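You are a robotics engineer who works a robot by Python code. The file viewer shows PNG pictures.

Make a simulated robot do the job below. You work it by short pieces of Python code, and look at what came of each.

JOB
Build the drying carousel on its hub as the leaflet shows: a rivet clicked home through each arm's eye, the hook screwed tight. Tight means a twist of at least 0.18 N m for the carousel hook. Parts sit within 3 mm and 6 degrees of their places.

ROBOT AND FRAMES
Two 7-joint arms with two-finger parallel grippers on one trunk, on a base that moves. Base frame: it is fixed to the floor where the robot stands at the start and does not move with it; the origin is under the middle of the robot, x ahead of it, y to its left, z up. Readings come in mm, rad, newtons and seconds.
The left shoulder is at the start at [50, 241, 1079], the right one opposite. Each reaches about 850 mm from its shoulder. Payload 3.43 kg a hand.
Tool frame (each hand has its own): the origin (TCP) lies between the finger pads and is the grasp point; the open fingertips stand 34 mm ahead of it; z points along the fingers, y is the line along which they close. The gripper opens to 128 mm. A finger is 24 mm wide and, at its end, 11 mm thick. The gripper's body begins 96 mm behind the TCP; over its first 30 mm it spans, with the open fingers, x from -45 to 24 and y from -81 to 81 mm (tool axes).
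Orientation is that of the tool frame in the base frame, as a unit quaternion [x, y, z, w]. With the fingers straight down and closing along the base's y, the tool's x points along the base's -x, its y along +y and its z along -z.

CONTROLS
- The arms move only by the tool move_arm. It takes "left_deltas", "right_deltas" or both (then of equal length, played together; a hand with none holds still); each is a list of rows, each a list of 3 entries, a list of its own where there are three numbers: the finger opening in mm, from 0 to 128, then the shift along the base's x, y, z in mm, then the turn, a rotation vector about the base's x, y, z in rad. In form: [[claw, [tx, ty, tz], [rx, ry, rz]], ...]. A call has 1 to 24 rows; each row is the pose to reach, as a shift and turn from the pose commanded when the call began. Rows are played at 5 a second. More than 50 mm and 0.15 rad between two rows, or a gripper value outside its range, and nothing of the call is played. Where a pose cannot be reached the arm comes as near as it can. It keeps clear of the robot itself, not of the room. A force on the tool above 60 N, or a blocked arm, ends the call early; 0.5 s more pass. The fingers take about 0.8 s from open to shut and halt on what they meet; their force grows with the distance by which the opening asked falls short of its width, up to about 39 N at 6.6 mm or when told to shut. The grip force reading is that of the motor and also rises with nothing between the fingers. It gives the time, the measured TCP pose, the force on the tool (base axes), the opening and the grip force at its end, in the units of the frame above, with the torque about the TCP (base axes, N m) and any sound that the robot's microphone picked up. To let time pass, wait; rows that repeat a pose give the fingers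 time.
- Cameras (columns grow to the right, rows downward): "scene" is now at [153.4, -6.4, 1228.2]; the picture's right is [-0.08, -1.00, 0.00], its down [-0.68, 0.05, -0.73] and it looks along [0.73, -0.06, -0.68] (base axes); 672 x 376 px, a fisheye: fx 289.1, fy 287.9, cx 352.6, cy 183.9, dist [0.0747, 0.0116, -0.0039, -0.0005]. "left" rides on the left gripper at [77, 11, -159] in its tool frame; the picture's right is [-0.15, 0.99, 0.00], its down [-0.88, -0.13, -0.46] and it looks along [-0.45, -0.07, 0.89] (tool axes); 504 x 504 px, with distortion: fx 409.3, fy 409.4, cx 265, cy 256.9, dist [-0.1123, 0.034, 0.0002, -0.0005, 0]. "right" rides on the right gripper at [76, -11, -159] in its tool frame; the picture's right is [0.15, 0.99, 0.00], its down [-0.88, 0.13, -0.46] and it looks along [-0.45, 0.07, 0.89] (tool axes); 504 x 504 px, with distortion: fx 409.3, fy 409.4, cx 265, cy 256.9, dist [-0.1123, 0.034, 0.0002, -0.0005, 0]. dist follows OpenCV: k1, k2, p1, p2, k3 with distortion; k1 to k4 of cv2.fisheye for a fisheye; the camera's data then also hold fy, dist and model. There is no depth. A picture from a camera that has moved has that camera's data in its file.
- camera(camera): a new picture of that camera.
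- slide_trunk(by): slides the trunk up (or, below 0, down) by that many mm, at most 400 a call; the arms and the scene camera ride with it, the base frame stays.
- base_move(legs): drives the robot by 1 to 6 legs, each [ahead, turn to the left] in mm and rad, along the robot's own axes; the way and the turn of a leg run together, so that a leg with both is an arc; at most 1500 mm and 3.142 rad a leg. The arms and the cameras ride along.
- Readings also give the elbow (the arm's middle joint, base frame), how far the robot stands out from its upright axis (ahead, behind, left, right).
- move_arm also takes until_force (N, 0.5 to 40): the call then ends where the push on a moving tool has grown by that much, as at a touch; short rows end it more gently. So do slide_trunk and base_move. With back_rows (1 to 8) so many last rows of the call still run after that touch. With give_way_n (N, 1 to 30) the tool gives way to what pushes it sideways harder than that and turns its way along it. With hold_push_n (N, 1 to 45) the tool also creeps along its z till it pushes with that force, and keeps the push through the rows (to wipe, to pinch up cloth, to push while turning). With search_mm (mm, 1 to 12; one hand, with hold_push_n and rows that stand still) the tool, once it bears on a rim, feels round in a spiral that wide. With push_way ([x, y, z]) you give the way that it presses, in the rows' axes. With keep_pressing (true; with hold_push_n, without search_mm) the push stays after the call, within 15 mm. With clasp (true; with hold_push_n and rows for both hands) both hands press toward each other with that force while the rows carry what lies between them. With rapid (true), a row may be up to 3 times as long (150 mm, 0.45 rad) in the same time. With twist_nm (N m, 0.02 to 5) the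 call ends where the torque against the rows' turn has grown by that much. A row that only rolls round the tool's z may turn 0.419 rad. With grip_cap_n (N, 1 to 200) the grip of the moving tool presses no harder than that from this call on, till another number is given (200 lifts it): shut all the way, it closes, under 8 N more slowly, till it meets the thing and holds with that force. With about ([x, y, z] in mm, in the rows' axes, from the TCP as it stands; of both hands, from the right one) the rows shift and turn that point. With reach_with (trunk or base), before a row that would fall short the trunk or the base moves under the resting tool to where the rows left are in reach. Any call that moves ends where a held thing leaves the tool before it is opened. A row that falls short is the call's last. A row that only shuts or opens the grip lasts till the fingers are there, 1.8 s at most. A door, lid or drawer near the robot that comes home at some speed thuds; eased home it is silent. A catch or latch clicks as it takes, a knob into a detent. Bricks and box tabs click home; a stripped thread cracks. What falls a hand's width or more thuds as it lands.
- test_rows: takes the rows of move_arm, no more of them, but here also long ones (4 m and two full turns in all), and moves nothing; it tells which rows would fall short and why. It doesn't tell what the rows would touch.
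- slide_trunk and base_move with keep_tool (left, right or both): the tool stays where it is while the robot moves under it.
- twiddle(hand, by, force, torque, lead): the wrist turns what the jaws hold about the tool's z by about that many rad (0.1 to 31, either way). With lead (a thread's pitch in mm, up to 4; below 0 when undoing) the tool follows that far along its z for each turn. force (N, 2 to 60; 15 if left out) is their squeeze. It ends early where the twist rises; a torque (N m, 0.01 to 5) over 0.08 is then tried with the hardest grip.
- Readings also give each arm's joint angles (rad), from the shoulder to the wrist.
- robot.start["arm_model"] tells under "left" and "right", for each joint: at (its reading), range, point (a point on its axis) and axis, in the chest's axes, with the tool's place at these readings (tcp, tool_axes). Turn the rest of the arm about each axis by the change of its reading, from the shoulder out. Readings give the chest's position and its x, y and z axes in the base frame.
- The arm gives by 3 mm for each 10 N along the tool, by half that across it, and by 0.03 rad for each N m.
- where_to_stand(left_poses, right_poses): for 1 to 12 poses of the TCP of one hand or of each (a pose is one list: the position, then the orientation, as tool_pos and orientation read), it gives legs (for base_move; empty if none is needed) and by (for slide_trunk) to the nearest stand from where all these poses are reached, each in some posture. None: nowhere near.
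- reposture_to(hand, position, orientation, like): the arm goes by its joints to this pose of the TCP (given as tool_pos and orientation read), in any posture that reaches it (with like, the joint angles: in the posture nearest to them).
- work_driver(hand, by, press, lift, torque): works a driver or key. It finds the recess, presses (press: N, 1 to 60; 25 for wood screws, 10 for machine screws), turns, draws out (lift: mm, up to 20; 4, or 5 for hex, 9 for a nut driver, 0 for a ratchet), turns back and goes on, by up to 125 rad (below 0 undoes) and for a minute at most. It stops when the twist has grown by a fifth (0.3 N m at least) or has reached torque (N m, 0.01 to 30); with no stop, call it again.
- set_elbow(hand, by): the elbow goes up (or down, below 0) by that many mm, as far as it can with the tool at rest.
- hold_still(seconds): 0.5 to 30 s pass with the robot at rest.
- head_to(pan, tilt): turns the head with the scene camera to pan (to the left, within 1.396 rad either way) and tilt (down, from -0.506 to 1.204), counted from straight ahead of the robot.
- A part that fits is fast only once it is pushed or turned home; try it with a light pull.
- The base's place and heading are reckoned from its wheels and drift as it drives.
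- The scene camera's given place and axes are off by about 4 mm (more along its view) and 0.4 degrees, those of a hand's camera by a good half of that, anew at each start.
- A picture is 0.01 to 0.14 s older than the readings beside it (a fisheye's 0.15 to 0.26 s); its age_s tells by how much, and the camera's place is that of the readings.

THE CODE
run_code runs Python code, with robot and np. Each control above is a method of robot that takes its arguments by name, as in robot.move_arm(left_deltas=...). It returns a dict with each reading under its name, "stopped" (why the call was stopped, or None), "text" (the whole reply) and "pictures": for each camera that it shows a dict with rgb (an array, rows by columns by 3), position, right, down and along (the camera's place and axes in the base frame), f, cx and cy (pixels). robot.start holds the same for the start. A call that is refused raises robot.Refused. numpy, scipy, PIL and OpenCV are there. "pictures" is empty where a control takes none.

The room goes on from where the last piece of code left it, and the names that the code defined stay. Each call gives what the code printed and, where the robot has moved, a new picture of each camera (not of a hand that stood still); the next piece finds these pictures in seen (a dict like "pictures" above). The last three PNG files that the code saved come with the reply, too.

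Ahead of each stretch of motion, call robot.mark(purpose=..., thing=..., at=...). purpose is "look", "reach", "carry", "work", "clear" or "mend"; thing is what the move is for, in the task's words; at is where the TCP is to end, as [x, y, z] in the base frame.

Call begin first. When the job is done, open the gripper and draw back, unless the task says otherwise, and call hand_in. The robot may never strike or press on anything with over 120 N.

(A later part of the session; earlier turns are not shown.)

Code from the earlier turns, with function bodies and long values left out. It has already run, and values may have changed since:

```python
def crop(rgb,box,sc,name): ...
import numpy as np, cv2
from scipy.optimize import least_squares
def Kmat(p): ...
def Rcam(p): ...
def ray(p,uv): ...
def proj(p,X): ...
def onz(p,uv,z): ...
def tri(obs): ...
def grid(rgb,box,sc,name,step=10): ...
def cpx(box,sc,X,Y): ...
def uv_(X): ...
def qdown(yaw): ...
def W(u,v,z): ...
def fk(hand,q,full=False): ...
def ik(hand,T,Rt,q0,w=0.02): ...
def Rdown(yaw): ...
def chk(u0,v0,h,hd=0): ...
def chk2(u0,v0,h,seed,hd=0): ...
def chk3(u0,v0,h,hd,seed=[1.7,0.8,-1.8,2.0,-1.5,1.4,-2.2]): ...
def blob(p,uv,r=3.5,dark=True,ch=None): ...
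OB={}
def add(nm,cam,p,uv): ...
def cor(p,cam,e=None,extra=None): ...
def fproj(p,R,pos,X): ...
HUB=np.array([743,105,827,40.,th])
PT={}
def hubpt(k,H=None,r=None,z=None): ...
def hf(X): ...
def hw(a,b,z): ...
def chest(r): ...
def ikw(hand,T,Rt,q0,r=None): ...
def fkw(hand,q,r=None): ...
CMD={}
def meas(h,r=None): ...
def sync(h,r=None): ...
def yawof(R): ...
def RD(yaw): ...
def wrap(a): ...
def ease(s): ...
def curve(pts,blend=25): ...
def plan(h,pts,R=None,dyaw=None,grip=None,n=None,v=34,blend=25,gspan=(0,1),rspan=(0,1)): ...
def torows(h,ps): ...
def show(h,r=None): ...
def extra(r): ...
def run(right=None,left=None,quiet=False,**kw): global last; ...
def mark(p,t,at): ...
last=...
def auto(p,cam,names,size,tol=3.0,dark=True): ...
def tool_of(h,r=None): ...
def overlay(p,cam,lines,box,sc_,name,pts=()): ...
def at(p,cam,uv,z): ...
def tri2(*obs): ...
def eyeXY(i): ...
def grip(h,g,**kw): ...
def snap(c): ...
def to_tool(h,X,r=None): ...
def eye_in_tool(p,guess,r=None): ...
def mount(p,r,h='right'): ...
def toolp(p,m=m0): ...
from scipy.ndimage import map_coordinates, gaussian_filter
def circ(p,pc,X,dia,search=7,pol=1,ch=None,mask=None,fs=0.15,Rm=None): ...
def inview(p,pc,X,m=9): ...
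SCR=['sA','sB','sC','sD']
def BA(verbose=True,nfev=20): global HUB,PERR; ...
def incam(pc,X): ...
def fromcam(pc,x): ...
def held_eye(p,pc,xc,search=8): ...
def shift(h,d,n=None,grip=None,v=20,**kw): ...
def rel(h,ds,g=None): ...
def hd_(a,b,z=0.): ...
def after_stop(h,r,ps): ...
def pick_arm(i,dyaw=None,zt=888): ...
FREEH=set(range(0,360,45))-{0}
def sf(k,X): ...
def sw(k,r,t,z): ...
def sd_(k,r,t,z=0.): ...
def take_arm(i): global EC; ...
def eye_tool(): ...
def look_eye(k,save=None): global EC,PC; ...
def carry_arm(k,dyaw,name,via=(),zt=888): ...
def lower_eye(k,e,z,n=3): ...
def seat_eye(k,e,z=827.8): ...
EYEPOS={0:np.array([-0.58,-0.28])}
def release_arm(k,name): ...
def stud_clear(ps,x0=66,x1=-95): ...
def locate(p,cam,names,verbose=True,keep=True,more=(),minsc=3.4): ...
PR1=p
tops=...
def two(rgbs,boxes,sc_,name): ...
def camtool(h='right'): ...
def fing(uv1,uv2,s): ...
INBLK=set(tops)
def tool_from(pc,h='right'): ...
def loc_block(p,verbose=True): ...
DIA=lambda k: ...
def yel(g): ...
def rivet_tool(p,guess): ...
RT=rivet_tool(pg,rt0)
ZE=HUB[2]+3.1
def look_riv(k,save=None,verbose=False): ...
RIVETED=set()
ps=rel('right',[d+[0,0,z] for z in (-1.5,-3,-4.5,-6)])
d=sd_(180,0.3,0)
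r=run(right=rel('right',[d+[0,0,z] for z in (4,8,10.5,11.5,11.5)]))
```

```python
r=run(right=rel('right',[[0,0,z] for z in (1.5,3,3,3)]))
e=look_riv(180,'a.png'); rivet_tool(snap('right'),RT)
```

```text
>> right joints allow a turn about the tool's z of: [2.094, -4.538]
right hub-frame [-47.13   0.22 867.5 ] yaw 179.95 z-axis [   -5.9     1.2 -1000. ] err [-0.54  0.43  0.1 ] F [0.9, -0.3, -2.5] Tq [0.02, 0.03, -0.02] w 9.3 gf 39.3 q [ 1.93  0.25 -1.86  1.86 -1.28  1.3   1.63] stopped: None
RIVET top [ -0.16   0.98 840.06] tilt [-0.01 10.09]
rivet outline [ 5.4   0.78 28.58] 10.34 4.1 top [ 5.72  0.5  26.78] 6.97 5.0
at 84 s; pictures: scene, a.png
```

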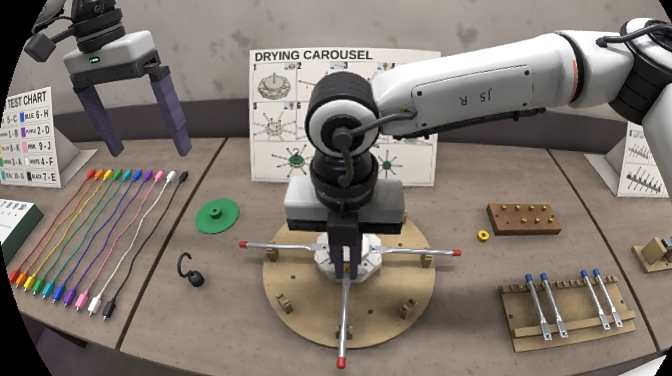

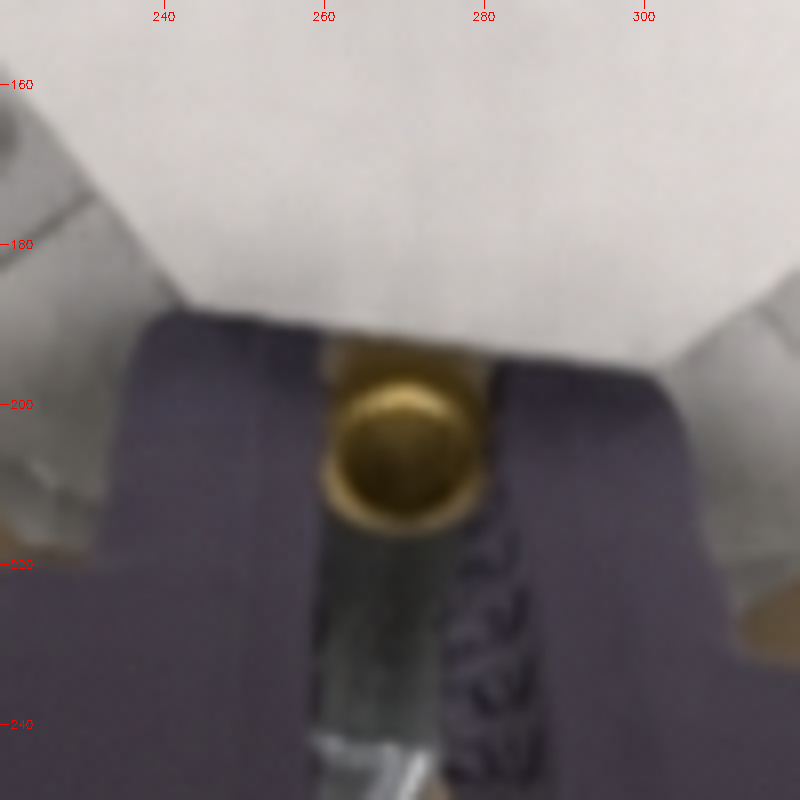

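```python
pup=snap('right'); sup=snap('scene')
r=run(right=rel('right',[[0,0,z] for z in (-2,-3.6,-4.4,-4.4)]))
p=snap('right')
for q in (pup,p):
    pc=locate(q,'right',SCR,keep=False)
    for k in (45,135,225,315):
        uv,dd,s=circ(q,pc,hubpt(k),5.7,5); print(k,np.round(uv-proj(pc,hubpt(k)),1),round(s,1),end='; ')
    for k in (0,90,270):
        uv,dd,s=circ(q,pc,PT['ey%d'%k],5.7,5); print('eye',k,np.round(uv-proj(pc,PT['ey%d'%k]),1),round(s,1),end='; ')
    uv,dd,s=circ(q,pc,hw(0.57,0.2,883.5),6.2,9,pol=-1); print('stud',hf(onz(pc,uv,883.5)))
    Tn,Rm=tool_from(pc); print(sf(180,Tn+Rm@RT))
two([pup['rgb'],p['rgb']],[(160,0,420,260)]*2,2,'a.png')
two([sup['rgb'],snap('scene')['rgb']],[(300,220,400,310)]*2,6,'b.png')
```

```text
>> right joints allow a turn about the tool's z of: [2.094, -4.538]
right hub-frame [-46.74  -1.24 861.5 ] yaw -179.94 z-axis [   -2.      0.4 -1000. ] err [-0.74 -1.07 -1.5 ] F [0.9, 0.4, -1.4] Tq [-0.03, -0.04, 0.06] w 9.3 gf 39.0 q [ 1.92  0.25 -1.86  1.86 -1.29  1.29  1.64] stopped: None
loc [-0.35  0.12 -1.33] [ 0.06  0.34 -1.5 ] [('sB', 7.7, 7.2, (0.0, -0.0)), ('sD', 7.7, 8.2, (-0.0, 0.0))] dropped []
45 [-0.9 -2.2] 6.1; 135 [-1.2  0.5] 5.0; 225 [1.8 0.4] 6.2; 315 [ 1.3 -2.3] 6.4; eye 0 [ 1.3 -3.6] 7.3; eye 90 [-2.  -0.6] 8.1; eye 270 [ 4.2 -0.4] 8.4; stud [  2.3    0.04 883.5 ]
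[ 39.82   0.19 840.33]
loc [-0.42 -0.06 -0.41] [-0.29  0.62 -1.39] [('sB', 7.6, 7.4, (0.0, -0.0)), ('sD', 7.7, 8.4, (-0.0, 0.0))] dropped []
45 [ 0.5 -1. ] 6.1; 135 [ 0.6 -0.6] 5.2; 225 [ 1.5 -1.3] 6.4; 315 [ 0.6 -1.8] 6.5; eye 0 [ 0.7 -2.3] 6.8; eye 90 [-0.5 -0.6] 8.5; eye 270 [ 0.8 -1.7] 8.5; stud [  2.08   0.04 883.5 ]
[ 40.17   0.71 836.31]
at 85 s; pictures: scene, right, a.png, b.png
```

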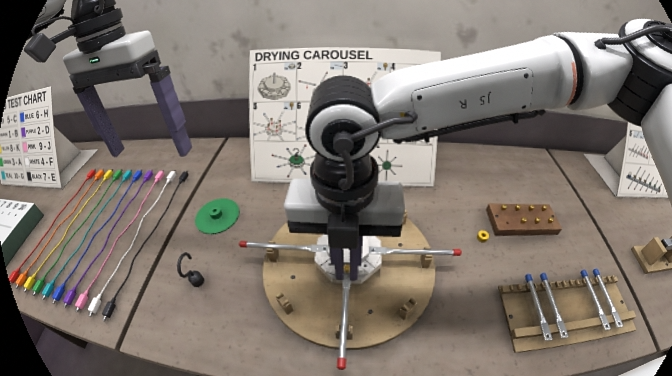

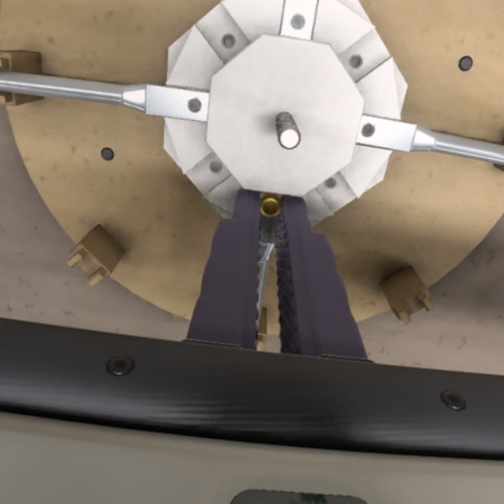

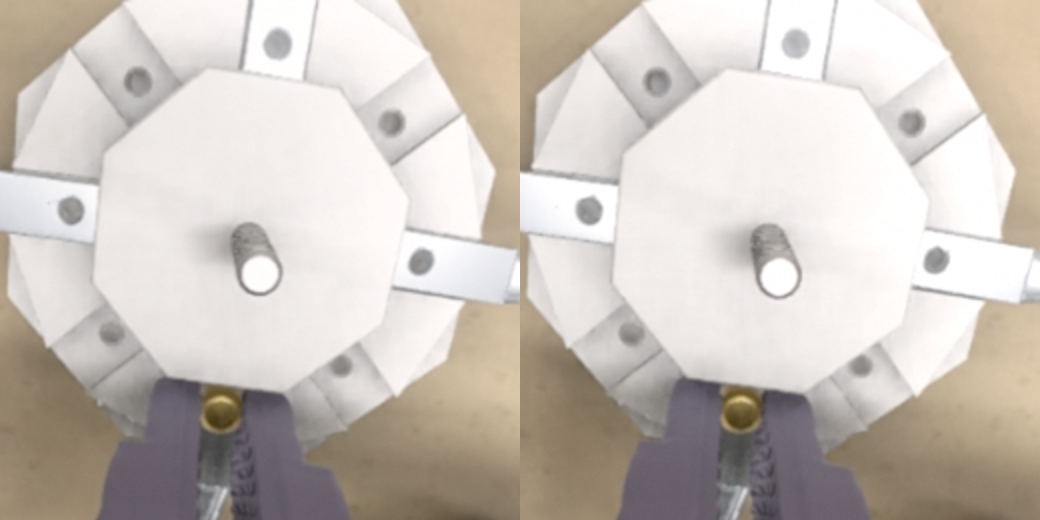

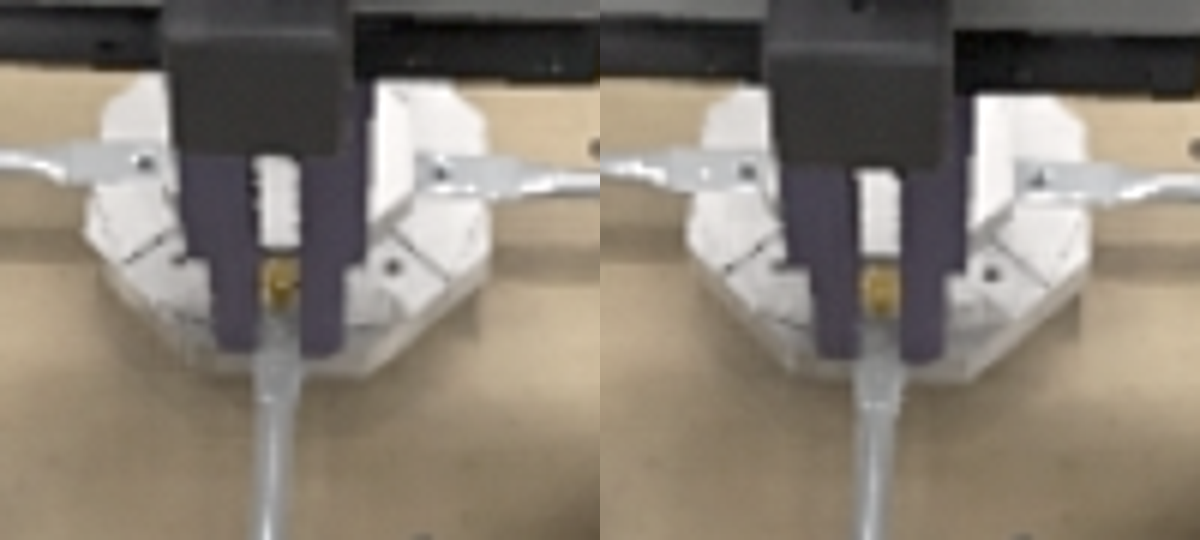

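```python
r=run(right=rel('right',[[0,0,-1.3]]))
mark('clear','first rivet',CMD['right'][0]+[0,0,40])
grip('right',18,quiet=True); RIVETED.add(180)
def survey(q):
    pc=locate(q,'right',SCR,keep=False)
    for k in sorted(FREEH):
        if not inview(q,pc,hubpt(k)): continue
        uv,dd,s=circ(q,pc,hubpt(k),5.7,5); print('hole',k,(hf(onz(pc,uv,HUB[2]))-hf(hubpt(k)))[:2],round(s,1),end='; ')
    print()
    for k in sorted(set(range(0,360,45))-FREEH-RIVETED):
        if not inview(q,pc,hubpt(k)): continue
        uv,dd,s=circ(q,pc,hubpt(k,z=ZE),5.7,5); print('eye',k,(sf(k,onz(pc,uv,ZE))-[40,0,0])[:2],round(dd,1),round(s,1),end='; ')
    uv,dd,s=circ(q,pc,hw(0.57,0.2,883.5),6.2,9,pol=-1); print('stud',hf(onz(pc,uv,883.5)))
    return pc
p=snap('right'); pc=survey(p); show('right')
grid(p['rgb'],(160,0,420,260),4,'a.png',20)
```

```text
>> right joints allow a turn about the tool's z of: [2.094, -4.538]
right hub-frame [-47.06  -1.26 862.6 ] yaw -179.94 z-axis [   -2.      0.4 -1000. ] err [-1.04 -0.97  0.9 ] F [0.0, -0.6, 0.4] Tq [0.01, 0.01, -0.03] w 9.3 gf 38.4 q [ 1.92  0.25 -1.86  1.86 -1.29  1.29  1.64] stopped: None
loc [ 0.05 -0.58 -0.32] [-1.14 -0.16  0.18] [('sB', 7.6, 7.1, (0.0, -0.0)), ('sD', 7.6, 8.0, (-0.0, -0.0))] dropped []
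hole 45 [ 0.18 -0.29] 6.0; hole 135 [ 0.26 -0.38] 4.8; hole 225 [ 0.59 -0.73] 5.8; hole 315 [ 0.65 -0.1 ] 6.1; 
eye 0 [ 0.33 -0.12] 5.9 6.5; eye 90 [-0.27  0.23] 6.1 8.0; eye 270 [0.19 0.67] 6.0 8.2; stud [  0.99  -0.19 883.5 ]
right hub-frame [-46.92  -1.32 862.6 ] yaw -179.94 z-axis [   -2.      0.4 -1000. ] err [-0.94 -1.07  0.9 ] F [-0.1, 0.2, -0.4] Tq [-0.02, 0.02, -0.01] w 18.5 gf 0.1 q [ 1.92  0.25 -1.86  1.86 -1.29  1.29  1.64] stopped: None
at 87 s; pictures: scene, right, a.png
```

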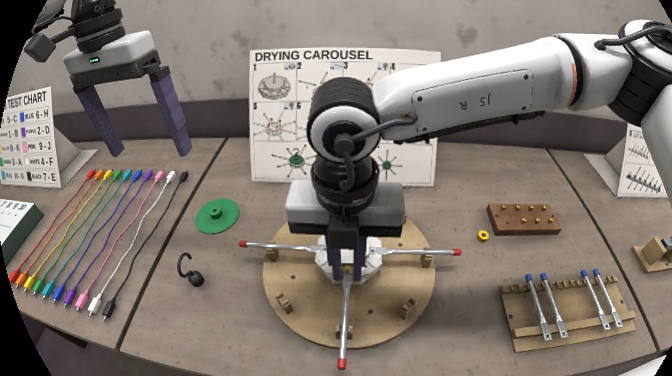

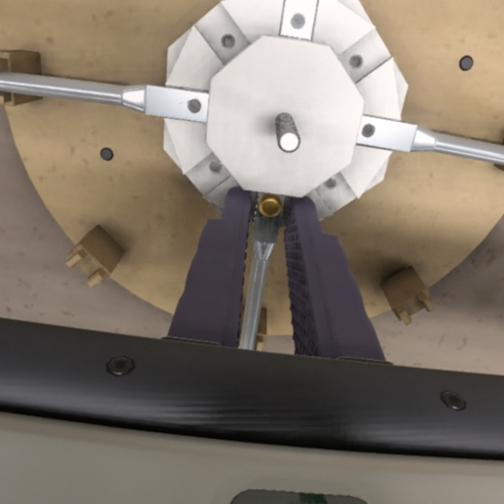

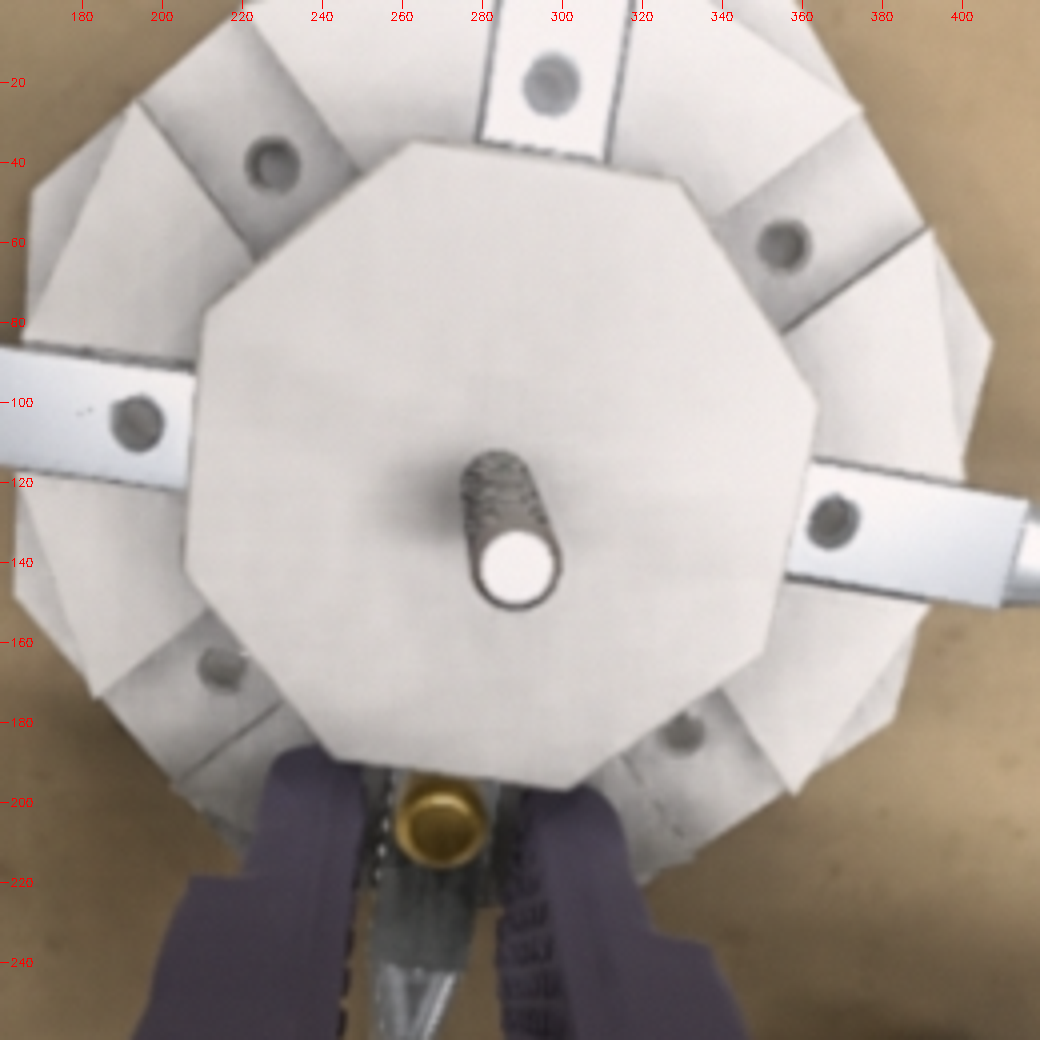

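```python
pcb=loc_block(PR1,False)
for k in tops:
    uv=[o[2] for o in OB[k] if o[1] is PR1][0]
    if k=='r0': continue
    PT[k]=onz(pcb,uv,812.3)
print({k:hf(PT[k]) for k in sorted(tops)})
HOFF=np.array([0.4,-0.35])
ZR=26.8
def pick_rivet(name,k,flip,dyaw,label,kprev=None,via=()):
    global RT
    R=RD(HUB[4]+np.radians(k)+(np.pi if flip else 0)); xo=-7.0 if flip else 7.0
    Tg=PT[name]-R.apply([xo,0.5,ZR]); T0,R0_,g=CMD['right']
    mark('reach',label,Tg)
    out=sd_(kprev,1.5,0) if kprev is not None else np.zeros(3)
    ps=rel('right',[out*0.6+[0,0,6],out+[0,0,20]]); sv=CMD['right']; CMD['right']=[ps[-1][1],R0_,g]
    ps+=plan('right',[np.r_[(T0+out*8)[:2],900]]+list(via)+[np.r_[Tg[:2],890],Tg+[0,0,16]],R=R,dyaw=dyaw,grip=19,blend=35,rspan=(0.1,1))+[(19,Tg+[0,0,6],R),(19,Tg,R)]; CMD['right']=sv
    print('rows',len(ps),'stud',stud_clear(ps,14,-14)); assert stud_clear(ps,14,-14)>28
    r=run(right=ps); assert not r['stopped']
    p=snap('right'); pc=loc_block(p,False); Tn,Rm=tool_from(pc); rt=Rm.T@(PT[name]-Tn); print('rivet in tool',rt); rivet_tool(p,rt)
    if not(5.9<abs(rt[0])<8.4) or abs(rt[2]-ZR)>1.6 or abs(rt[1]-0.5)>1.8:
        d=Rm@(rt-[xo,0.5,ZR]); run(right=rel('right',[d,d]))
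        p=snap('right'); pc=loc_block(p,False); Tn,Rm=tool_from(pc); rt=Rm.T@(PT[name]-Tn); print('rivet in tool',rt)
    grip('right',0,quiet=True); show('right'); INBLK.discard(name)
    pg=snap('right'); RT=rivet_tool(pg,rt); RT[1]=0.6
    two([p['rgb'],pg['rgb']],[(235,170,305,260)]*2,7,'g.png')
    assert 8<last['right_grip_width']<12 and abs(RT[0]-rt[0])<1.2
def carry_rivet(k,label,via=()):
    T0,R,_=CMD['right']; Tg=sw(k,40.6,0,856)+hd_(*HOFF)-R.apply(RT)
    mark('carry',label,Tg-[0,0,15])
    ps=rel('right',[[0,0,6],[0,0,16],[0,0,30]]); sv=CMD['right']; CMD['right']=[ps[-1][1],R,0]
    ps+=plan('right',[np.r_[T0[:2],905]]+list(via)+[np.r_[(Tg+sd_(k,8,0))[:2],905],Tg+[0,0,7]],blend=35)+[(0,Tg+[0,0,2],R),(0,Tg,R)]; CMD['right']=sv
    print('rows',len(ps),'stud',stud_clear(ps,12,-12)); assert stud_clear(ps,12,-12)>28
    r=run(right=ps); assert not r['stopped']
def look_riv(k,save=None):
    global HOFF
    p=snap('right'); pc=locate(p,'right',SCR,keep=False,verbose=False); Tn,Rm=tool_from(pc)
    def clear(X):
        t=Rm.T@(X-Tn); return inview(p,pc,X) and (t[0]>22 or abs(t[1])>34-min(t[0],0)*0.35)
    offs=[]
    for j in sorted(FREEH):
        if clear(hubpt(j)):
            uv,dd,s=circ(p,pc,hubpt(j)+hd_(*HOFF),5.7,3)
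            if s>4.5: offs.append((hf(onz(pc,uv,HUB[2]))-hf(hubpt(j)))[:2])
    if clear(hw(0,0,883.5)):
        uv,dd,s=circ(p,pc,hw(0.57,0.2,883.5),6.2,6,pol=-1)
        if s>4.5: offs+=[hf(onz(pc,uv,883.5))[:2]-[0.57,0.2]]*2
    if len(offs)>=3: HOFF=np.median(offs,axis=0)
    e=sf(k,Tn+Rm@RT-hd_(*HOFF))-[40,0,0]; print('RIVET top',e,'tilt',Rm[:2,2]*1000,'hub offset',HOFF,len(offs))
    if save: grid(p['rgb'],(200,130,340,270),6,save,20)
    return e
pick_rivet('r4',270,False,np.pi/2,'second rivet',kprev=180,via=[hw(-50,-90,900)])
carry_rivet(270,'second rivet')
e=look_riv(270,'a.png')
```

```text
{'r0': array([  86.97, -318.42,  811.3 ]), 'r1': array([  87.8 , -352.63,  812.3 ]), 'r2': array([  87.88, -386.77,  812.3 ]), 'r3': array([  88.02, -420.79,  812.3 ]), 'r4': array([ 123.94, -318.24,  812.3 ]), 'r5': array([ 123.78, -352.38,  812.3 ]), 'r6': array([ 123.92, -386.43,  812.3 ]), 'r7': array([ 123.86, -420.53,  812.3 ])}
rows 17 stud 33.366306290921486
  >> right joints allow a turn about the tool's z of: [3.84, -2.094]
right hub-frame [ 122.29 -325.73  839.2 ] yaw -89.79 z-axis [   -1.1    -5.5 -1000. ] err [-1.24 -0.02  0.1 ] F [1.0, 0.4, 0.2] Tq [-0.02, 0.04, -0.01] w 18.5 gf 0.0 q [ 1.78  0.98 -1.87  1.54 -1.45  1.45 -0.92] stopped: None
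rivet in tool [ 6.59  0.97 25.68]
rivet outline [ 6.11  0.55 27.48] 10.34 4.6 top [ 6.33  0.87 25.68] 7.45 7.8
right hub-frame [ 122.41 -326.01  839.1 ] yaw -89.88 z-axis [    1.7     1.1 -1000. ] err [-1.24 -0.32  0.  ] F [-0.3, 0.6, 0.1] Tq [-0.02, 0.0, -0.01] w 9.3 gf 38.5 q [ 1.78  0.99 -1.87  1.54 -1.45  1.45 -0.92] stopped: None
rivet outline [ 6.12  0.67 27.48] 10.34 4.8 top [ 6.55  0.23 25.68] 7.4 8.4
rows 15 stud 35.07399983657811
  >> right joints allow a turn about the tool's z of: [3.491, -2.793]
right hub-frame [ -0.63 -46.85 880.9 ] yaw -90.04 z-axis [    2.2    -3.3 -1000. ] err [-0.31  0.37 -0.78] F [0.1, 0.3, -0.2] Tq [-0.02, -0.02, -0.02] w 9.3 gf 39.1 q [ 1.87  0.42 -1.78  1.82 -1.33  1.42 -0.1 ] stopped: None
RIVET top [  1.04   0.58 855.03] tilt [-0.18 -2.72] hub offset [-0.46  0.33] 3
at 94 s; pictures: scene, right, g.png, a.png
```

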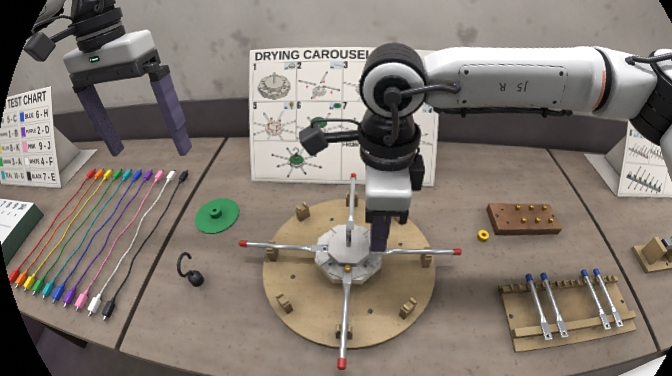

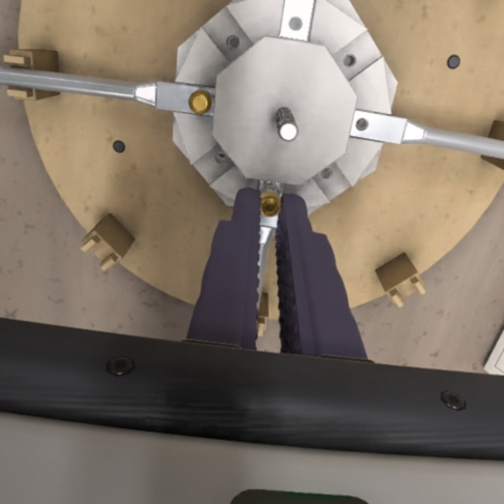

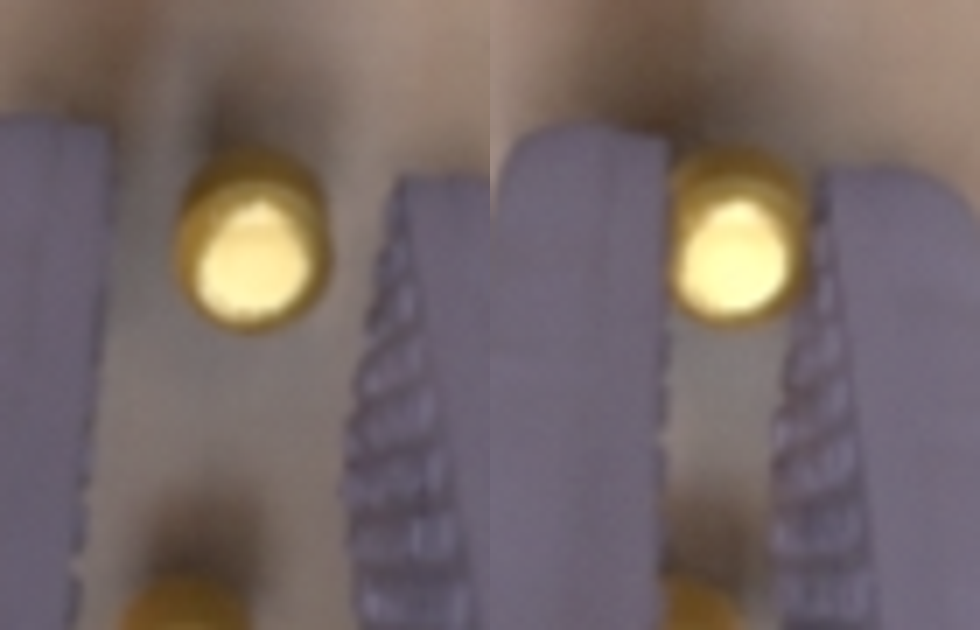

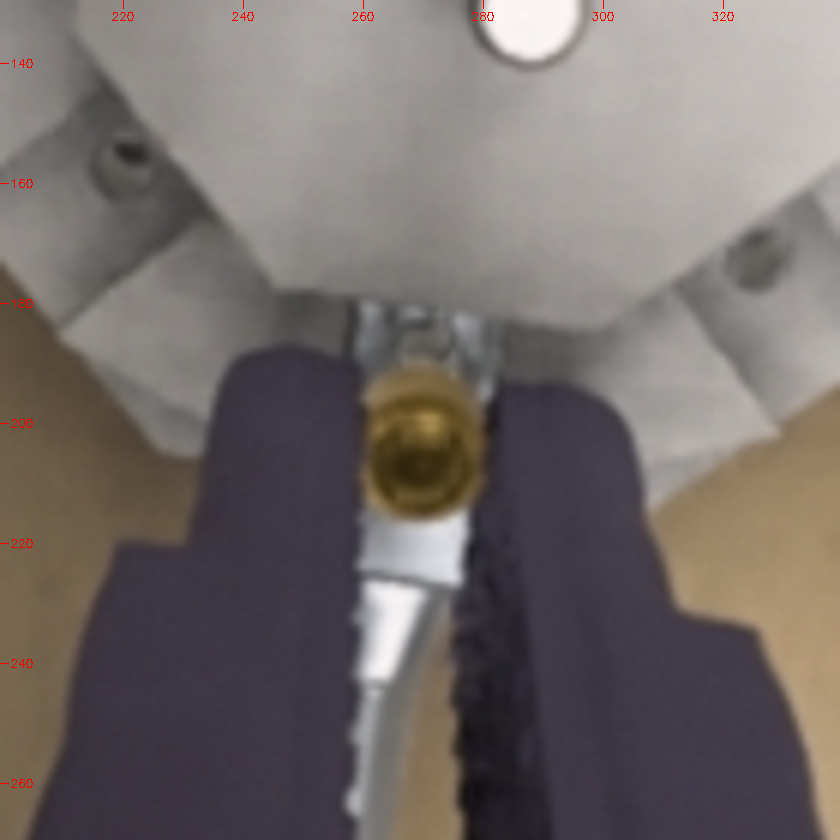

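```python
def blue(g): return g[...,2]/(g.sum(2)+1e-6)*600
def rimfit(p,pc,Tn,Rm,verbose=False):
    g=gaussian_filter(np.asarray(p['rgb']).astype(float)[...,2],0.6); pts=[]; ks=[]
    for k in range(0,360,45):
        for t in (-19.5,-17,-14.5,-12,12,14.5,17,19.5):
            X=sw(k,54.2,t,HUB[2])+hd_(*HOFF); tt=Rm.T@(X-Tn)
            if not inview(p,pc,X,5): continue
            uvx=proj(pc,X)
            if uvx[1]>178 and abs(uvx[0]-(270-0.03*(uvx[1]-190)))<40+GAP+max(0,uvx[1]-200)*0.42: continue
            rs=np.arange(51.8,56.8,0.1); uv=proj(pc,np.array([sw(k,r_,t,HUB[2])+hd_(*HOFF) for r_ in rs]))
            v=map_coordinates(g,uv[:,::-1].T,order=3,mode='nearest'); dv=-np.gradient(gaussian_filter(v,1.5)); i=dv.argmax()
            if dv[i]<1.2 or i<4 or i>len(rs)-5: continue
            w=np.clip(dv-0.6*dv[i],0,None)*(abs(np.arange(len(rs))-i)<7); pts.append((k,t,(w*rs).sum()/w.sum()))
    if len(pts)<6: return None
    a=np.array(pts); k=np.radians(a[:,0])
    def f(x): return np.r_[(a[:,2]-(x[3]+x[0]*np.cos(k)+x[1]*np.sin(k)-x[2]*a[:,1]))/0.12,(x[3]-APO)/0.12,x[2]/0.01,x[:2]/1.0]
    r=least_squares(f,[0,0,0,APO],loss='soft_l1'); x=r.x
    if verbose: print('rim n',len(a),'sides',sorted(set(a[:,0].astype(int))),'off',HOFF+x[:2],'rot %.2f deg'%np.degrees(x[2]),'apo %.2f'%x[3],'mad %.2f'%(np.median(np.abs(f(x)[:-4]))*0.12))
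    return HOFF+x[:2],x[2]
APO=54.2; GAP=0; HOFF=np.zeros(2)
for q in [o[1] for o in OB['sD'] if o[0]=='right'][2:]+[p,seen['right']]:
    pc=locate(q,'right',SCR,keep=False,verbose=False); Tn,Rm=tool_from(pc); print(hf(Tn),end=' '); rimfit(q,pc,Tn,Rm,True)
```

```text
[ 97.14   0.47 854.64] rim n 31 sides [0, 45, 90, 270, 315] off [0.28 0.02] rot 0.16 deg apo 53.95 mad 0.02
[ 96.42   0.6  854.17] rim n 32 sides [0, 45, 90, 270, 315] off [0.16 0.06] rot 0.16 deg apo 53.99 mad 0.02
[ 95.31   0.52 854.3 ] rim n 32 sides [0, 45, 90, 270, 315] off [0.02 0.08] rot 0.19 deg apo 53.98 mad 0.02
[ 95.25  -1.   854.17] rim n 32 sides [0, 45, 90, 270, 315] off [0.01 0.02] rot 0.00 deg apo 53.95 mad 0.02
[ 96.64  -0.85 851.91] rim n 31 sides [0, 45, 90, 270, 315] off [-0.01 -0.08] rot -0.05 deg apo 53.88 mad 0.02
[ 96.31  -0.59 851.79] rim n 32 sides [0, 45, 90, 270, 315] off [0.15 0.15] rot -0.10 deg apo 53.93 mad 0.02
[ 95.22  -1.17 851.97] rim n 32 sides [0, 45, 90, 270, 315] off [-0.02 -0.01] rot -0.12 deg apo 53.93 mad 0.02
[  -1.83 -100.06  865.29] rim n 31 sides [0, 180, 225, 270, 315] off [0.09 0.09] rot -0.14 deg apo 53.93 mad 0.02
[  -1.83 -100.06  865.3 ] rim n 31 sides [0, 180, 225, 270, 315] off [0.09 0.09] rot -0.14 deg apo 53.94 mad 0.02
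[ -1.04 -96.98 857.7 ] rim n 32 sides [0, 180, 225, 270, 315] off [0.02 0.1 ] rot -0.11 deg apo 53.94 mad 0.02
[ -0.35 -96.35 852.92] rim n 32 sides [0, 180, 225, 270, 315] off [0.11 0.11] rot -0.14 deg apo 53.91 mad 0.02
[ -0.44 -96.4  853.03] rim n 32 sides [0, 180, 225, 270, 315] off [0.07 0.1 ] rot -0.13 deg apo 53.90 mad 0.02
[-45.97   0.45 888.  ] rim n 42 sides [45, 90, 135, 225, 270, 315] off [ 0.15 -0.19] rot 0.44 deg apo 53.97 mad 0.03
[-46.31  -0.22 862.27] rim n 39 sides [45, 90, 135, 225, 270, 315] off [ 0.3  -0.33] rot 0.33 deg apo 53.93 mad 0.02
[ -0.49 -46.77 880.7 ] rim n 41 sides [0, 45, 135, 180, 225, 315] off [ 0.28 -0.06] rot 0.32 deg apo 53.94 mad 0.02
at 94 s; pictures: none, as the robot has not moved
```

```python
APO=53.95; HOFF=np.array([0.28,-0.06]); HROT=np.radians(0.32)
def hubview(p,verbose=False):
    global HOFF,HROT
    pc=locate(p,'right',SCR,keep=False,verbose=verbose); Tn,Rm=tool_from(pc)
    o=rimfit(p,pc,Tn,Rm,verbose)
    if o is not None: HOFF,HROT=o
    return pc,Tn,Rm
def look_riv(k,save=None,verbose=False):
    p=snap('right'); pc,Tn,Rm=hubview(p,verbose)
    e=sf(k,Tn+Rm@RT-hd_(*HOFF))-[40,40*HROT,0]; print('RIVET top',e,'tilt',Rm[:2,2]*1000,'hub offset',HOFF,round(np.degrees(HROT),2))
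    if save: grid(p['rgb'],(200,130,340,270),6,save,20)
    return e
def lower_riv(k,e,z=849.5):
    d=sd_(k,0.1-e[0],-e[1]); dz=z-e[2]
    return run(right=rel('right',[d+[0,0,dz*0.4],d+[0,0,dz*0.85],d+[0,0,dz]]),quiet=True)
def feed_riv(k,e):
    d=sd_(k,-e[0],-e[1])*(0.85 if np.hypot(e[0],e[1])>0.3 else 0); dz=837.5-e[2]
    ps=rel('right',[d+[0,0,dz*s] for s in (0.06,0.2,0.4,0.6,0.8,1.0)])
    r=run(right=ps,until_force=5); after_stop('right',r,ps); return r
RT[0]=6.3
e=look_riv(270); lower_riv(270,e); e=look_riv(270)
assert np.hypot(e[0],e[1])<1.8
r=feed_riv(270,e); e=look_riv(270,'a.png')
```

```text
RIVET top [  0.48  -0.38 854.99] tilt [-0.16 -2.71] hub offset [ 0.28 -0.05] 0.31
RIVET top [  0.12   0.67 850.86] tilt [-0.33 -2.75] hub offset [ 0.27 -0.06] 0.29
  >> right joints allow a turn about the tool's z of: [3.491, -2.793]
  >> stopped in row 6 (right hand): the force on the tool changed by as much as was asked; the commanded pose now lies on the row's line, as far along as the tool got
right hub-frame [  0.27 -46.15 867.3 ] yaw -90.04 z-axis [    2.2    -3.3 -1000. ] err [0.78 0.16 4.46] F [-0.4, 0.1, 0.6] Tq [0.05, -0.03, 0.03] w 9.3 gf 39.5 q [ 1.84  0.42 -1.8   1.83 -1.36  1.4  -0.09] stopped: stopped in row 6 (right hand): the force on the tool changed by as much as was asked; the commanded pose now lies on the row's line, as far along as the tool got
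RIVET top [  0.03  -0.18 842.13] tilt [ 1.75 -4.23] hub offset [ 0.17 -0.27] 0.03
at 97 s; pictures: scene, right, a.png
```

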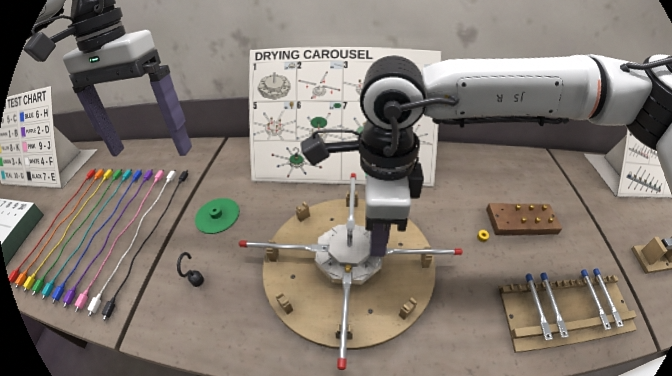

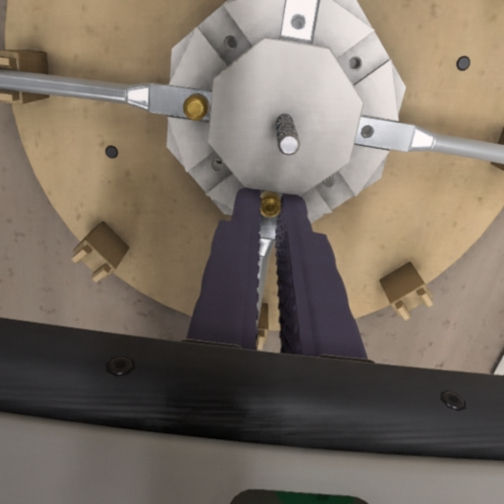

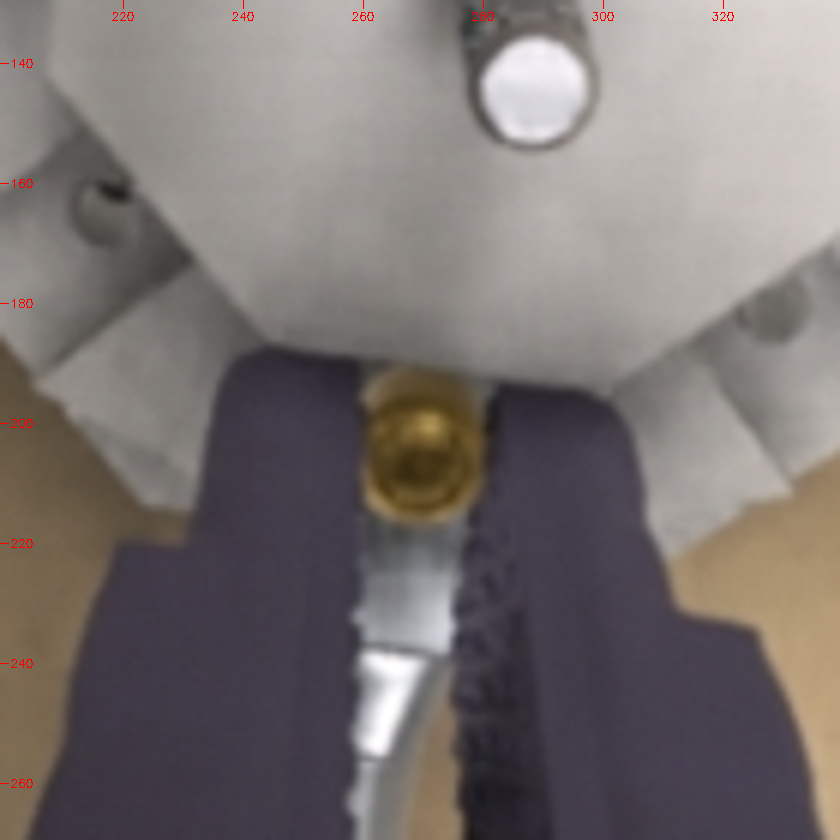

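```python
def press_riv(k,label,depth=15.0):
    T0=CMD['right'][0].copy(); mark('work',label,T0-[0,0,6])
    ps=rel('right',[np.array([-0.6,0,-depth])*s for s in (0.2,0.4,0.6,0.75,0.9,1.0)])
    r=run(right=ps,until_force=22); heard='heard' in r['text'] and 'snap' in r['text'].split('heard')[1]
    if r['stopped']: after_stop('right',r,ps)
    e=look_riv(k); return r,heard,e,T0
r,heard,e,T0=press_riv(270,'second rivet'); print(heard)
```

```text
>> right joints allow a turn about the tool's z of: [3.142, -2.793]
  >> heard: snap
right hub-frame [ -0.91 -46.96 861.3 ] yaw -89.88 z-axis [  10.    -0.5 -999.9] err [-0.02 -0.14  9.  ] F [0.2, -1.7, 15.2] Tq [0.05, -0.03, 0.01] w 9.3 gf 39.3 q [ 1.83  0.42 -1.81  1.84 -1.38  1.39 -0.08] stopped: None
RIVET top [  0.31  -0.08 835.72] tilt [ 8.29 -1.23] hub offset [ 0.25 -0.57] 0.24
True
at 99 s; pictures: scene, right
```

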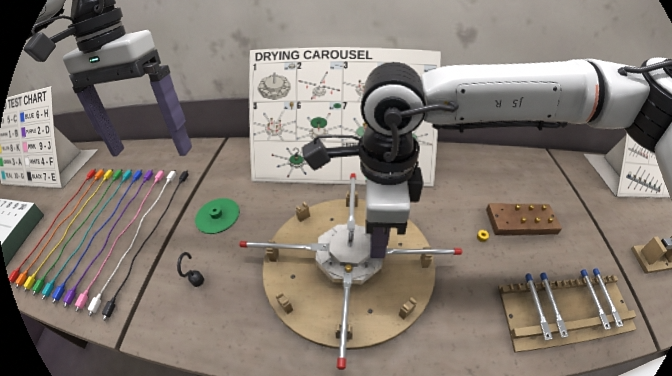

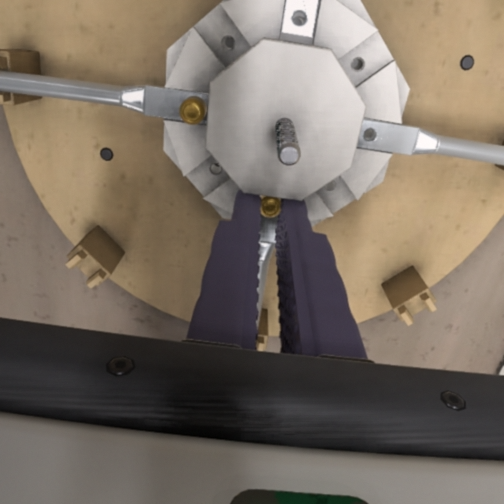

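```python
def survey(q):
    pc,Tn,Rm=hubview(q,True)
    for k in sorted(set(range(0,360,45))-FREEH-RIVETED):
        X=hubpt(k,z=ZE)+hd_(*HOFF)
        if not inview(q,pc,X): continue
        uv,dd,s=circ(q,pc,X,5.7,5); e=(sf(k,onz(pc,uv,ZE)-hd_(*HOFF))-[40,40*HROT,0])[:2]; print('eye',k,e,round(dd,1),round(s,1),end='; ')
        if s>5.5: EYEPOS[k]=e
    uv,dd,s=circ(q,pc,hw(0.3,0,882),6.2,9,pol=-1); print('stud',hf(onz(pc,uv,882))-np.r_[HOFF,0],round(s,1))
    return pc
def unload_release(k,label,up=9.6):
    r=run(right=rel('right',[np.array([0.6,0,up])*s for s in (0.4,0.8,1.0)]))
    mark('clear',label,CMD['right'][0]+[0,0,40])
    grip('right',18,quiet=True); RIVETED.add(k)
    global GAP
    GAP=10; p=snap('right'); survey(p); GAP=0
    grid(p['rgb'],(150,0,420,270),3.6,'a.png',20)
unload_release(270,'second rivet')
```

```text
>> right joints allow a turn about the tool's z of: [3.491, -2.793]
right hub-frame [ -0.61 -46.62 862.3 ] yaw -90.04 z-axis [   -1.7    -1.1 -1000. ] err [-0.22  0.06  0.4 ] F [0.3, 0.7, -1.1] Tq [0.07, -0.02, 0.01] w 9.3 gf 38.9 q [ 1.83  0.42 -1.8   1.83 -1.37  1.4  -0.09] stopped: None
loc [ 0.06 -0.17 -0.9 ] [-0.1  -0.22 -0.84] [('sA', 7.6, 6.9, (0.0, -0.0)), ('sC', 7.7, 7.6, (-0.0, 0.0))] dropped []
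rim n 37 sides [0, 45, 135, 180, 225, 315] off [ 0.1  -0.04] rot -0.13 deg apo 53.96 mad 0.03
eye 0 [ 0.37 -0.15] 6.2 8.1; eye 90 [0.07 0.39] 6.0 6.9; stud [ -0.09   0.4  882.  ] 8.6
at 100 s; pictures: scene, right, a.png
```

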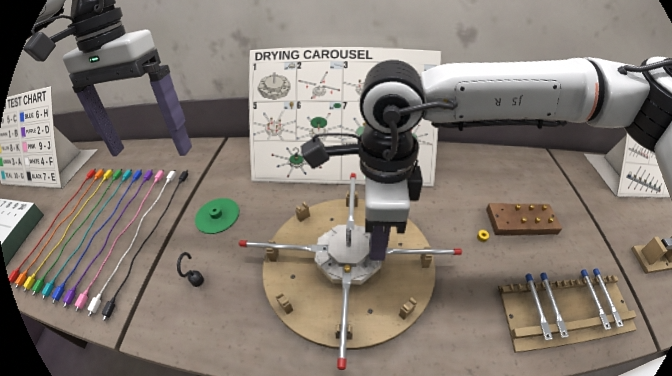

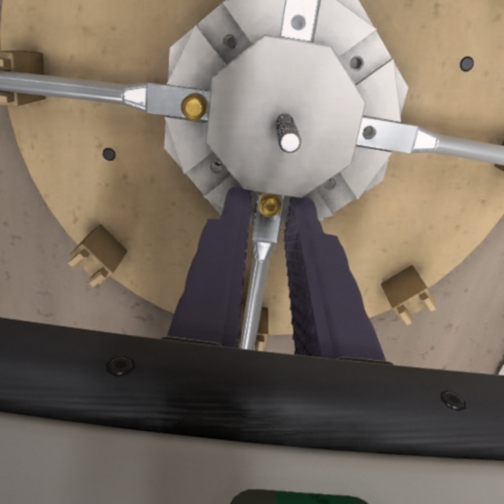

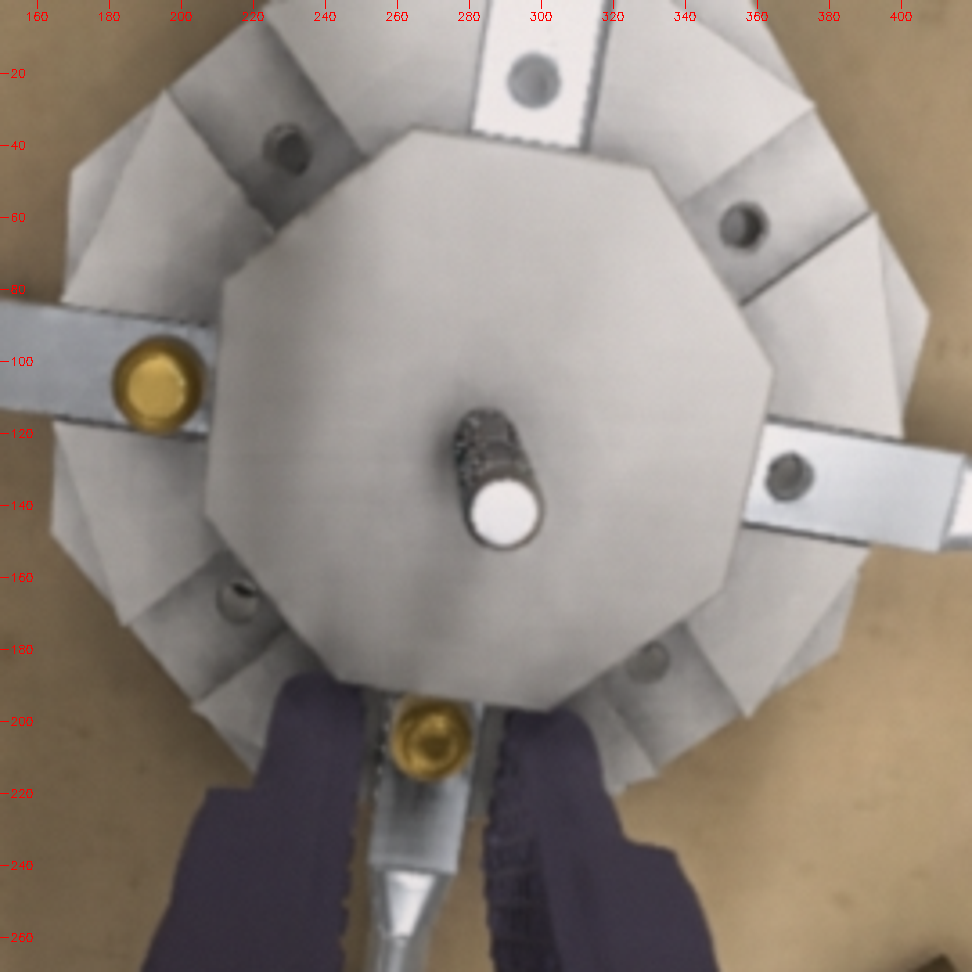

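```python
pick_rivet('r1',90,True,None,'third rivet',kprev=270)
carry_rivet(90,'third rivet',via=[hw(62,-60,905),hw(50,45,905)])
e=look_riv(90,'a.png',True)
```

```text
rows 15 stud 33.49607362044084
  >> right joints allow a turn about the tool's z of: [3.84, -2.094]
right hub-frame [  85.94 -344.83  838.  ] yaw -90.04 z-axis [   -1.7    -1.1 -1000. ] err [-0.94  1.26 -1.1 ] F [-0.4, -0.8, -0.2] Tq [0.01, 0.01, -0.01] w 18.5 gf 0.2 q [ 1.79  1.12 -1.87  1.7  -1.49  1.46 -0.89] stopped: None
rivet in tool [-7.68  1.21 26.7 ]
rivet outline [-8.73  1.68 28.5 ] 10.34 4.1 top [-7.92  1.59 26.7 ] 7.42 8.6
right hub-frame [  86.79 -344.8   839.  ] yaw -89.79 z-axis [    2.2    -3.3 -1000. ] err [-0.14  0.96 -0.1 ] F [1.5, -0.9, -0.1] Tq [0.01, -0.08, 0.0] w 9.3 gf 38.9 q [ 1.79  1.12 -1.86  1.7  -1.49  1.46 -0.89] stopped: None
rivet outline [-9.31  0.88 28.5 ] 10.34 3.5 top [-8.03  0.55 26.7 ] 7.12 8.5
Traceback (most recent call last):
  File "code61", line 2, in <module>
    pick_rivet('r1',90,True,None,'third rivet',kprev=270)
    ~~~~~~~~~~^^^^^^^^^^^^^^^^^^^^^^^^^^^^^^^^^^^^^^^^^^^
  File "code56", line 27, in pick_rivet
    assert 8<last['right_grip_width']<12 and abs(RT[0]-rt[0])<1.2
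           ^^^^^^^^^^^^^^^^^^^^^^^^^^^^^^^^^^^^^^^^^^^^^^^^^^^^^^
AssertionError
at 105 s; pictures: scene, right, g.png
```

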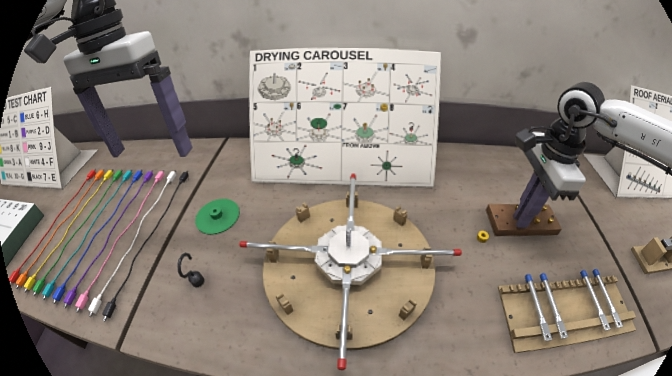

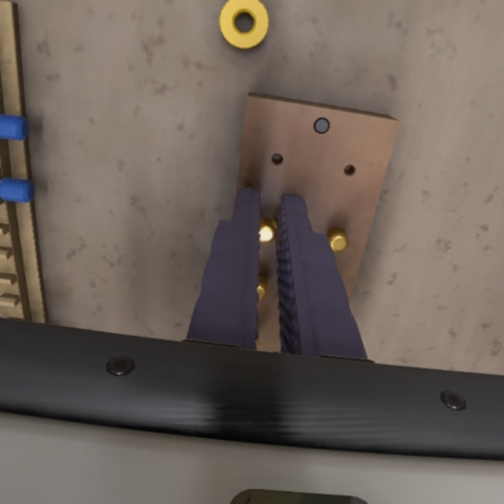

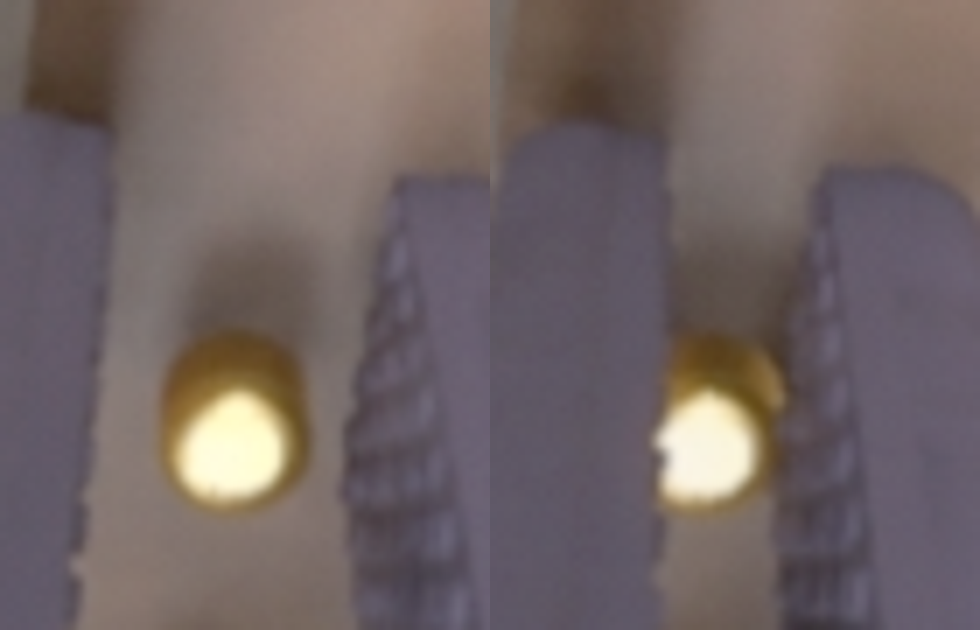

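```python
RT=np.array([-7.85,0.55,26.7])
carry_rivet(90,'third rivet',via=[hw(62,-60,905),hw(50,45,905)])
e=look_riv(90,None,True)
p=snap('right'); pc,Tn,Rm=hubview(p); rivet_tool(p,RT)
ln=[[sw(90,40+2.85*np.cos(a),2.85*np.sin(a),ZE)+hd_(*HOFF) for a in np.linspace(0,6.3,20)],[sw(90,r_,t,ZE)+hd_(*HOFF) for r_,t in [(62,-6.5),(33.5,-6.5),(33.5,6.5),(62,6.5),(62,-6.5)]]]
overlay(pc,None,ln,(170,130,370,330),5,'a.png')
```

```text
rows 19 stud 36.41441979672991
  >> right joints allow a turn about the tool's z of: [3.491, -2.967]
right hub-frame [ -1.27  48.06 881.  ] yaw -89.88 z-axis [    0.     0. -1000.] err [-0.89 -0.01 -1.7 ] F [-0.5, -0.1, -0.8] Tq [-0.02, 0.02, 0.0] w 9.3 gf 38.4 q [ 1.84  0.12 -1.76  1.55 -1.3   1.43 -0.06] stopped: None
loc [-0.25 -0.2  -1.35] [ 1.18 -2.18 -0.59] [('sA', 7.6, 7.2, (0.0, -0.1)), ('sB', 7.6, 6.5, (-0.0, 0.1)), ('sC', 7.7, 7.8, (0.0, 0.0))] dropped []
rim n 28 sides [0, 45, 135, 180, 225] off [0.07 0.08] rot -0.23 deg apo 54.05 mad 0.06
RIVET top [  0.23   0.79 855.58] tilt [ 0.67 -1.77] hub offset [0.07 0.08] -0.23
rivet outline [-6.35  1.03 28.5 ] 10.58 2.9 top [-8.    0.64 26.7 ] 6.86 5.8
at 109 s; pictures: scene, right, a.png
```

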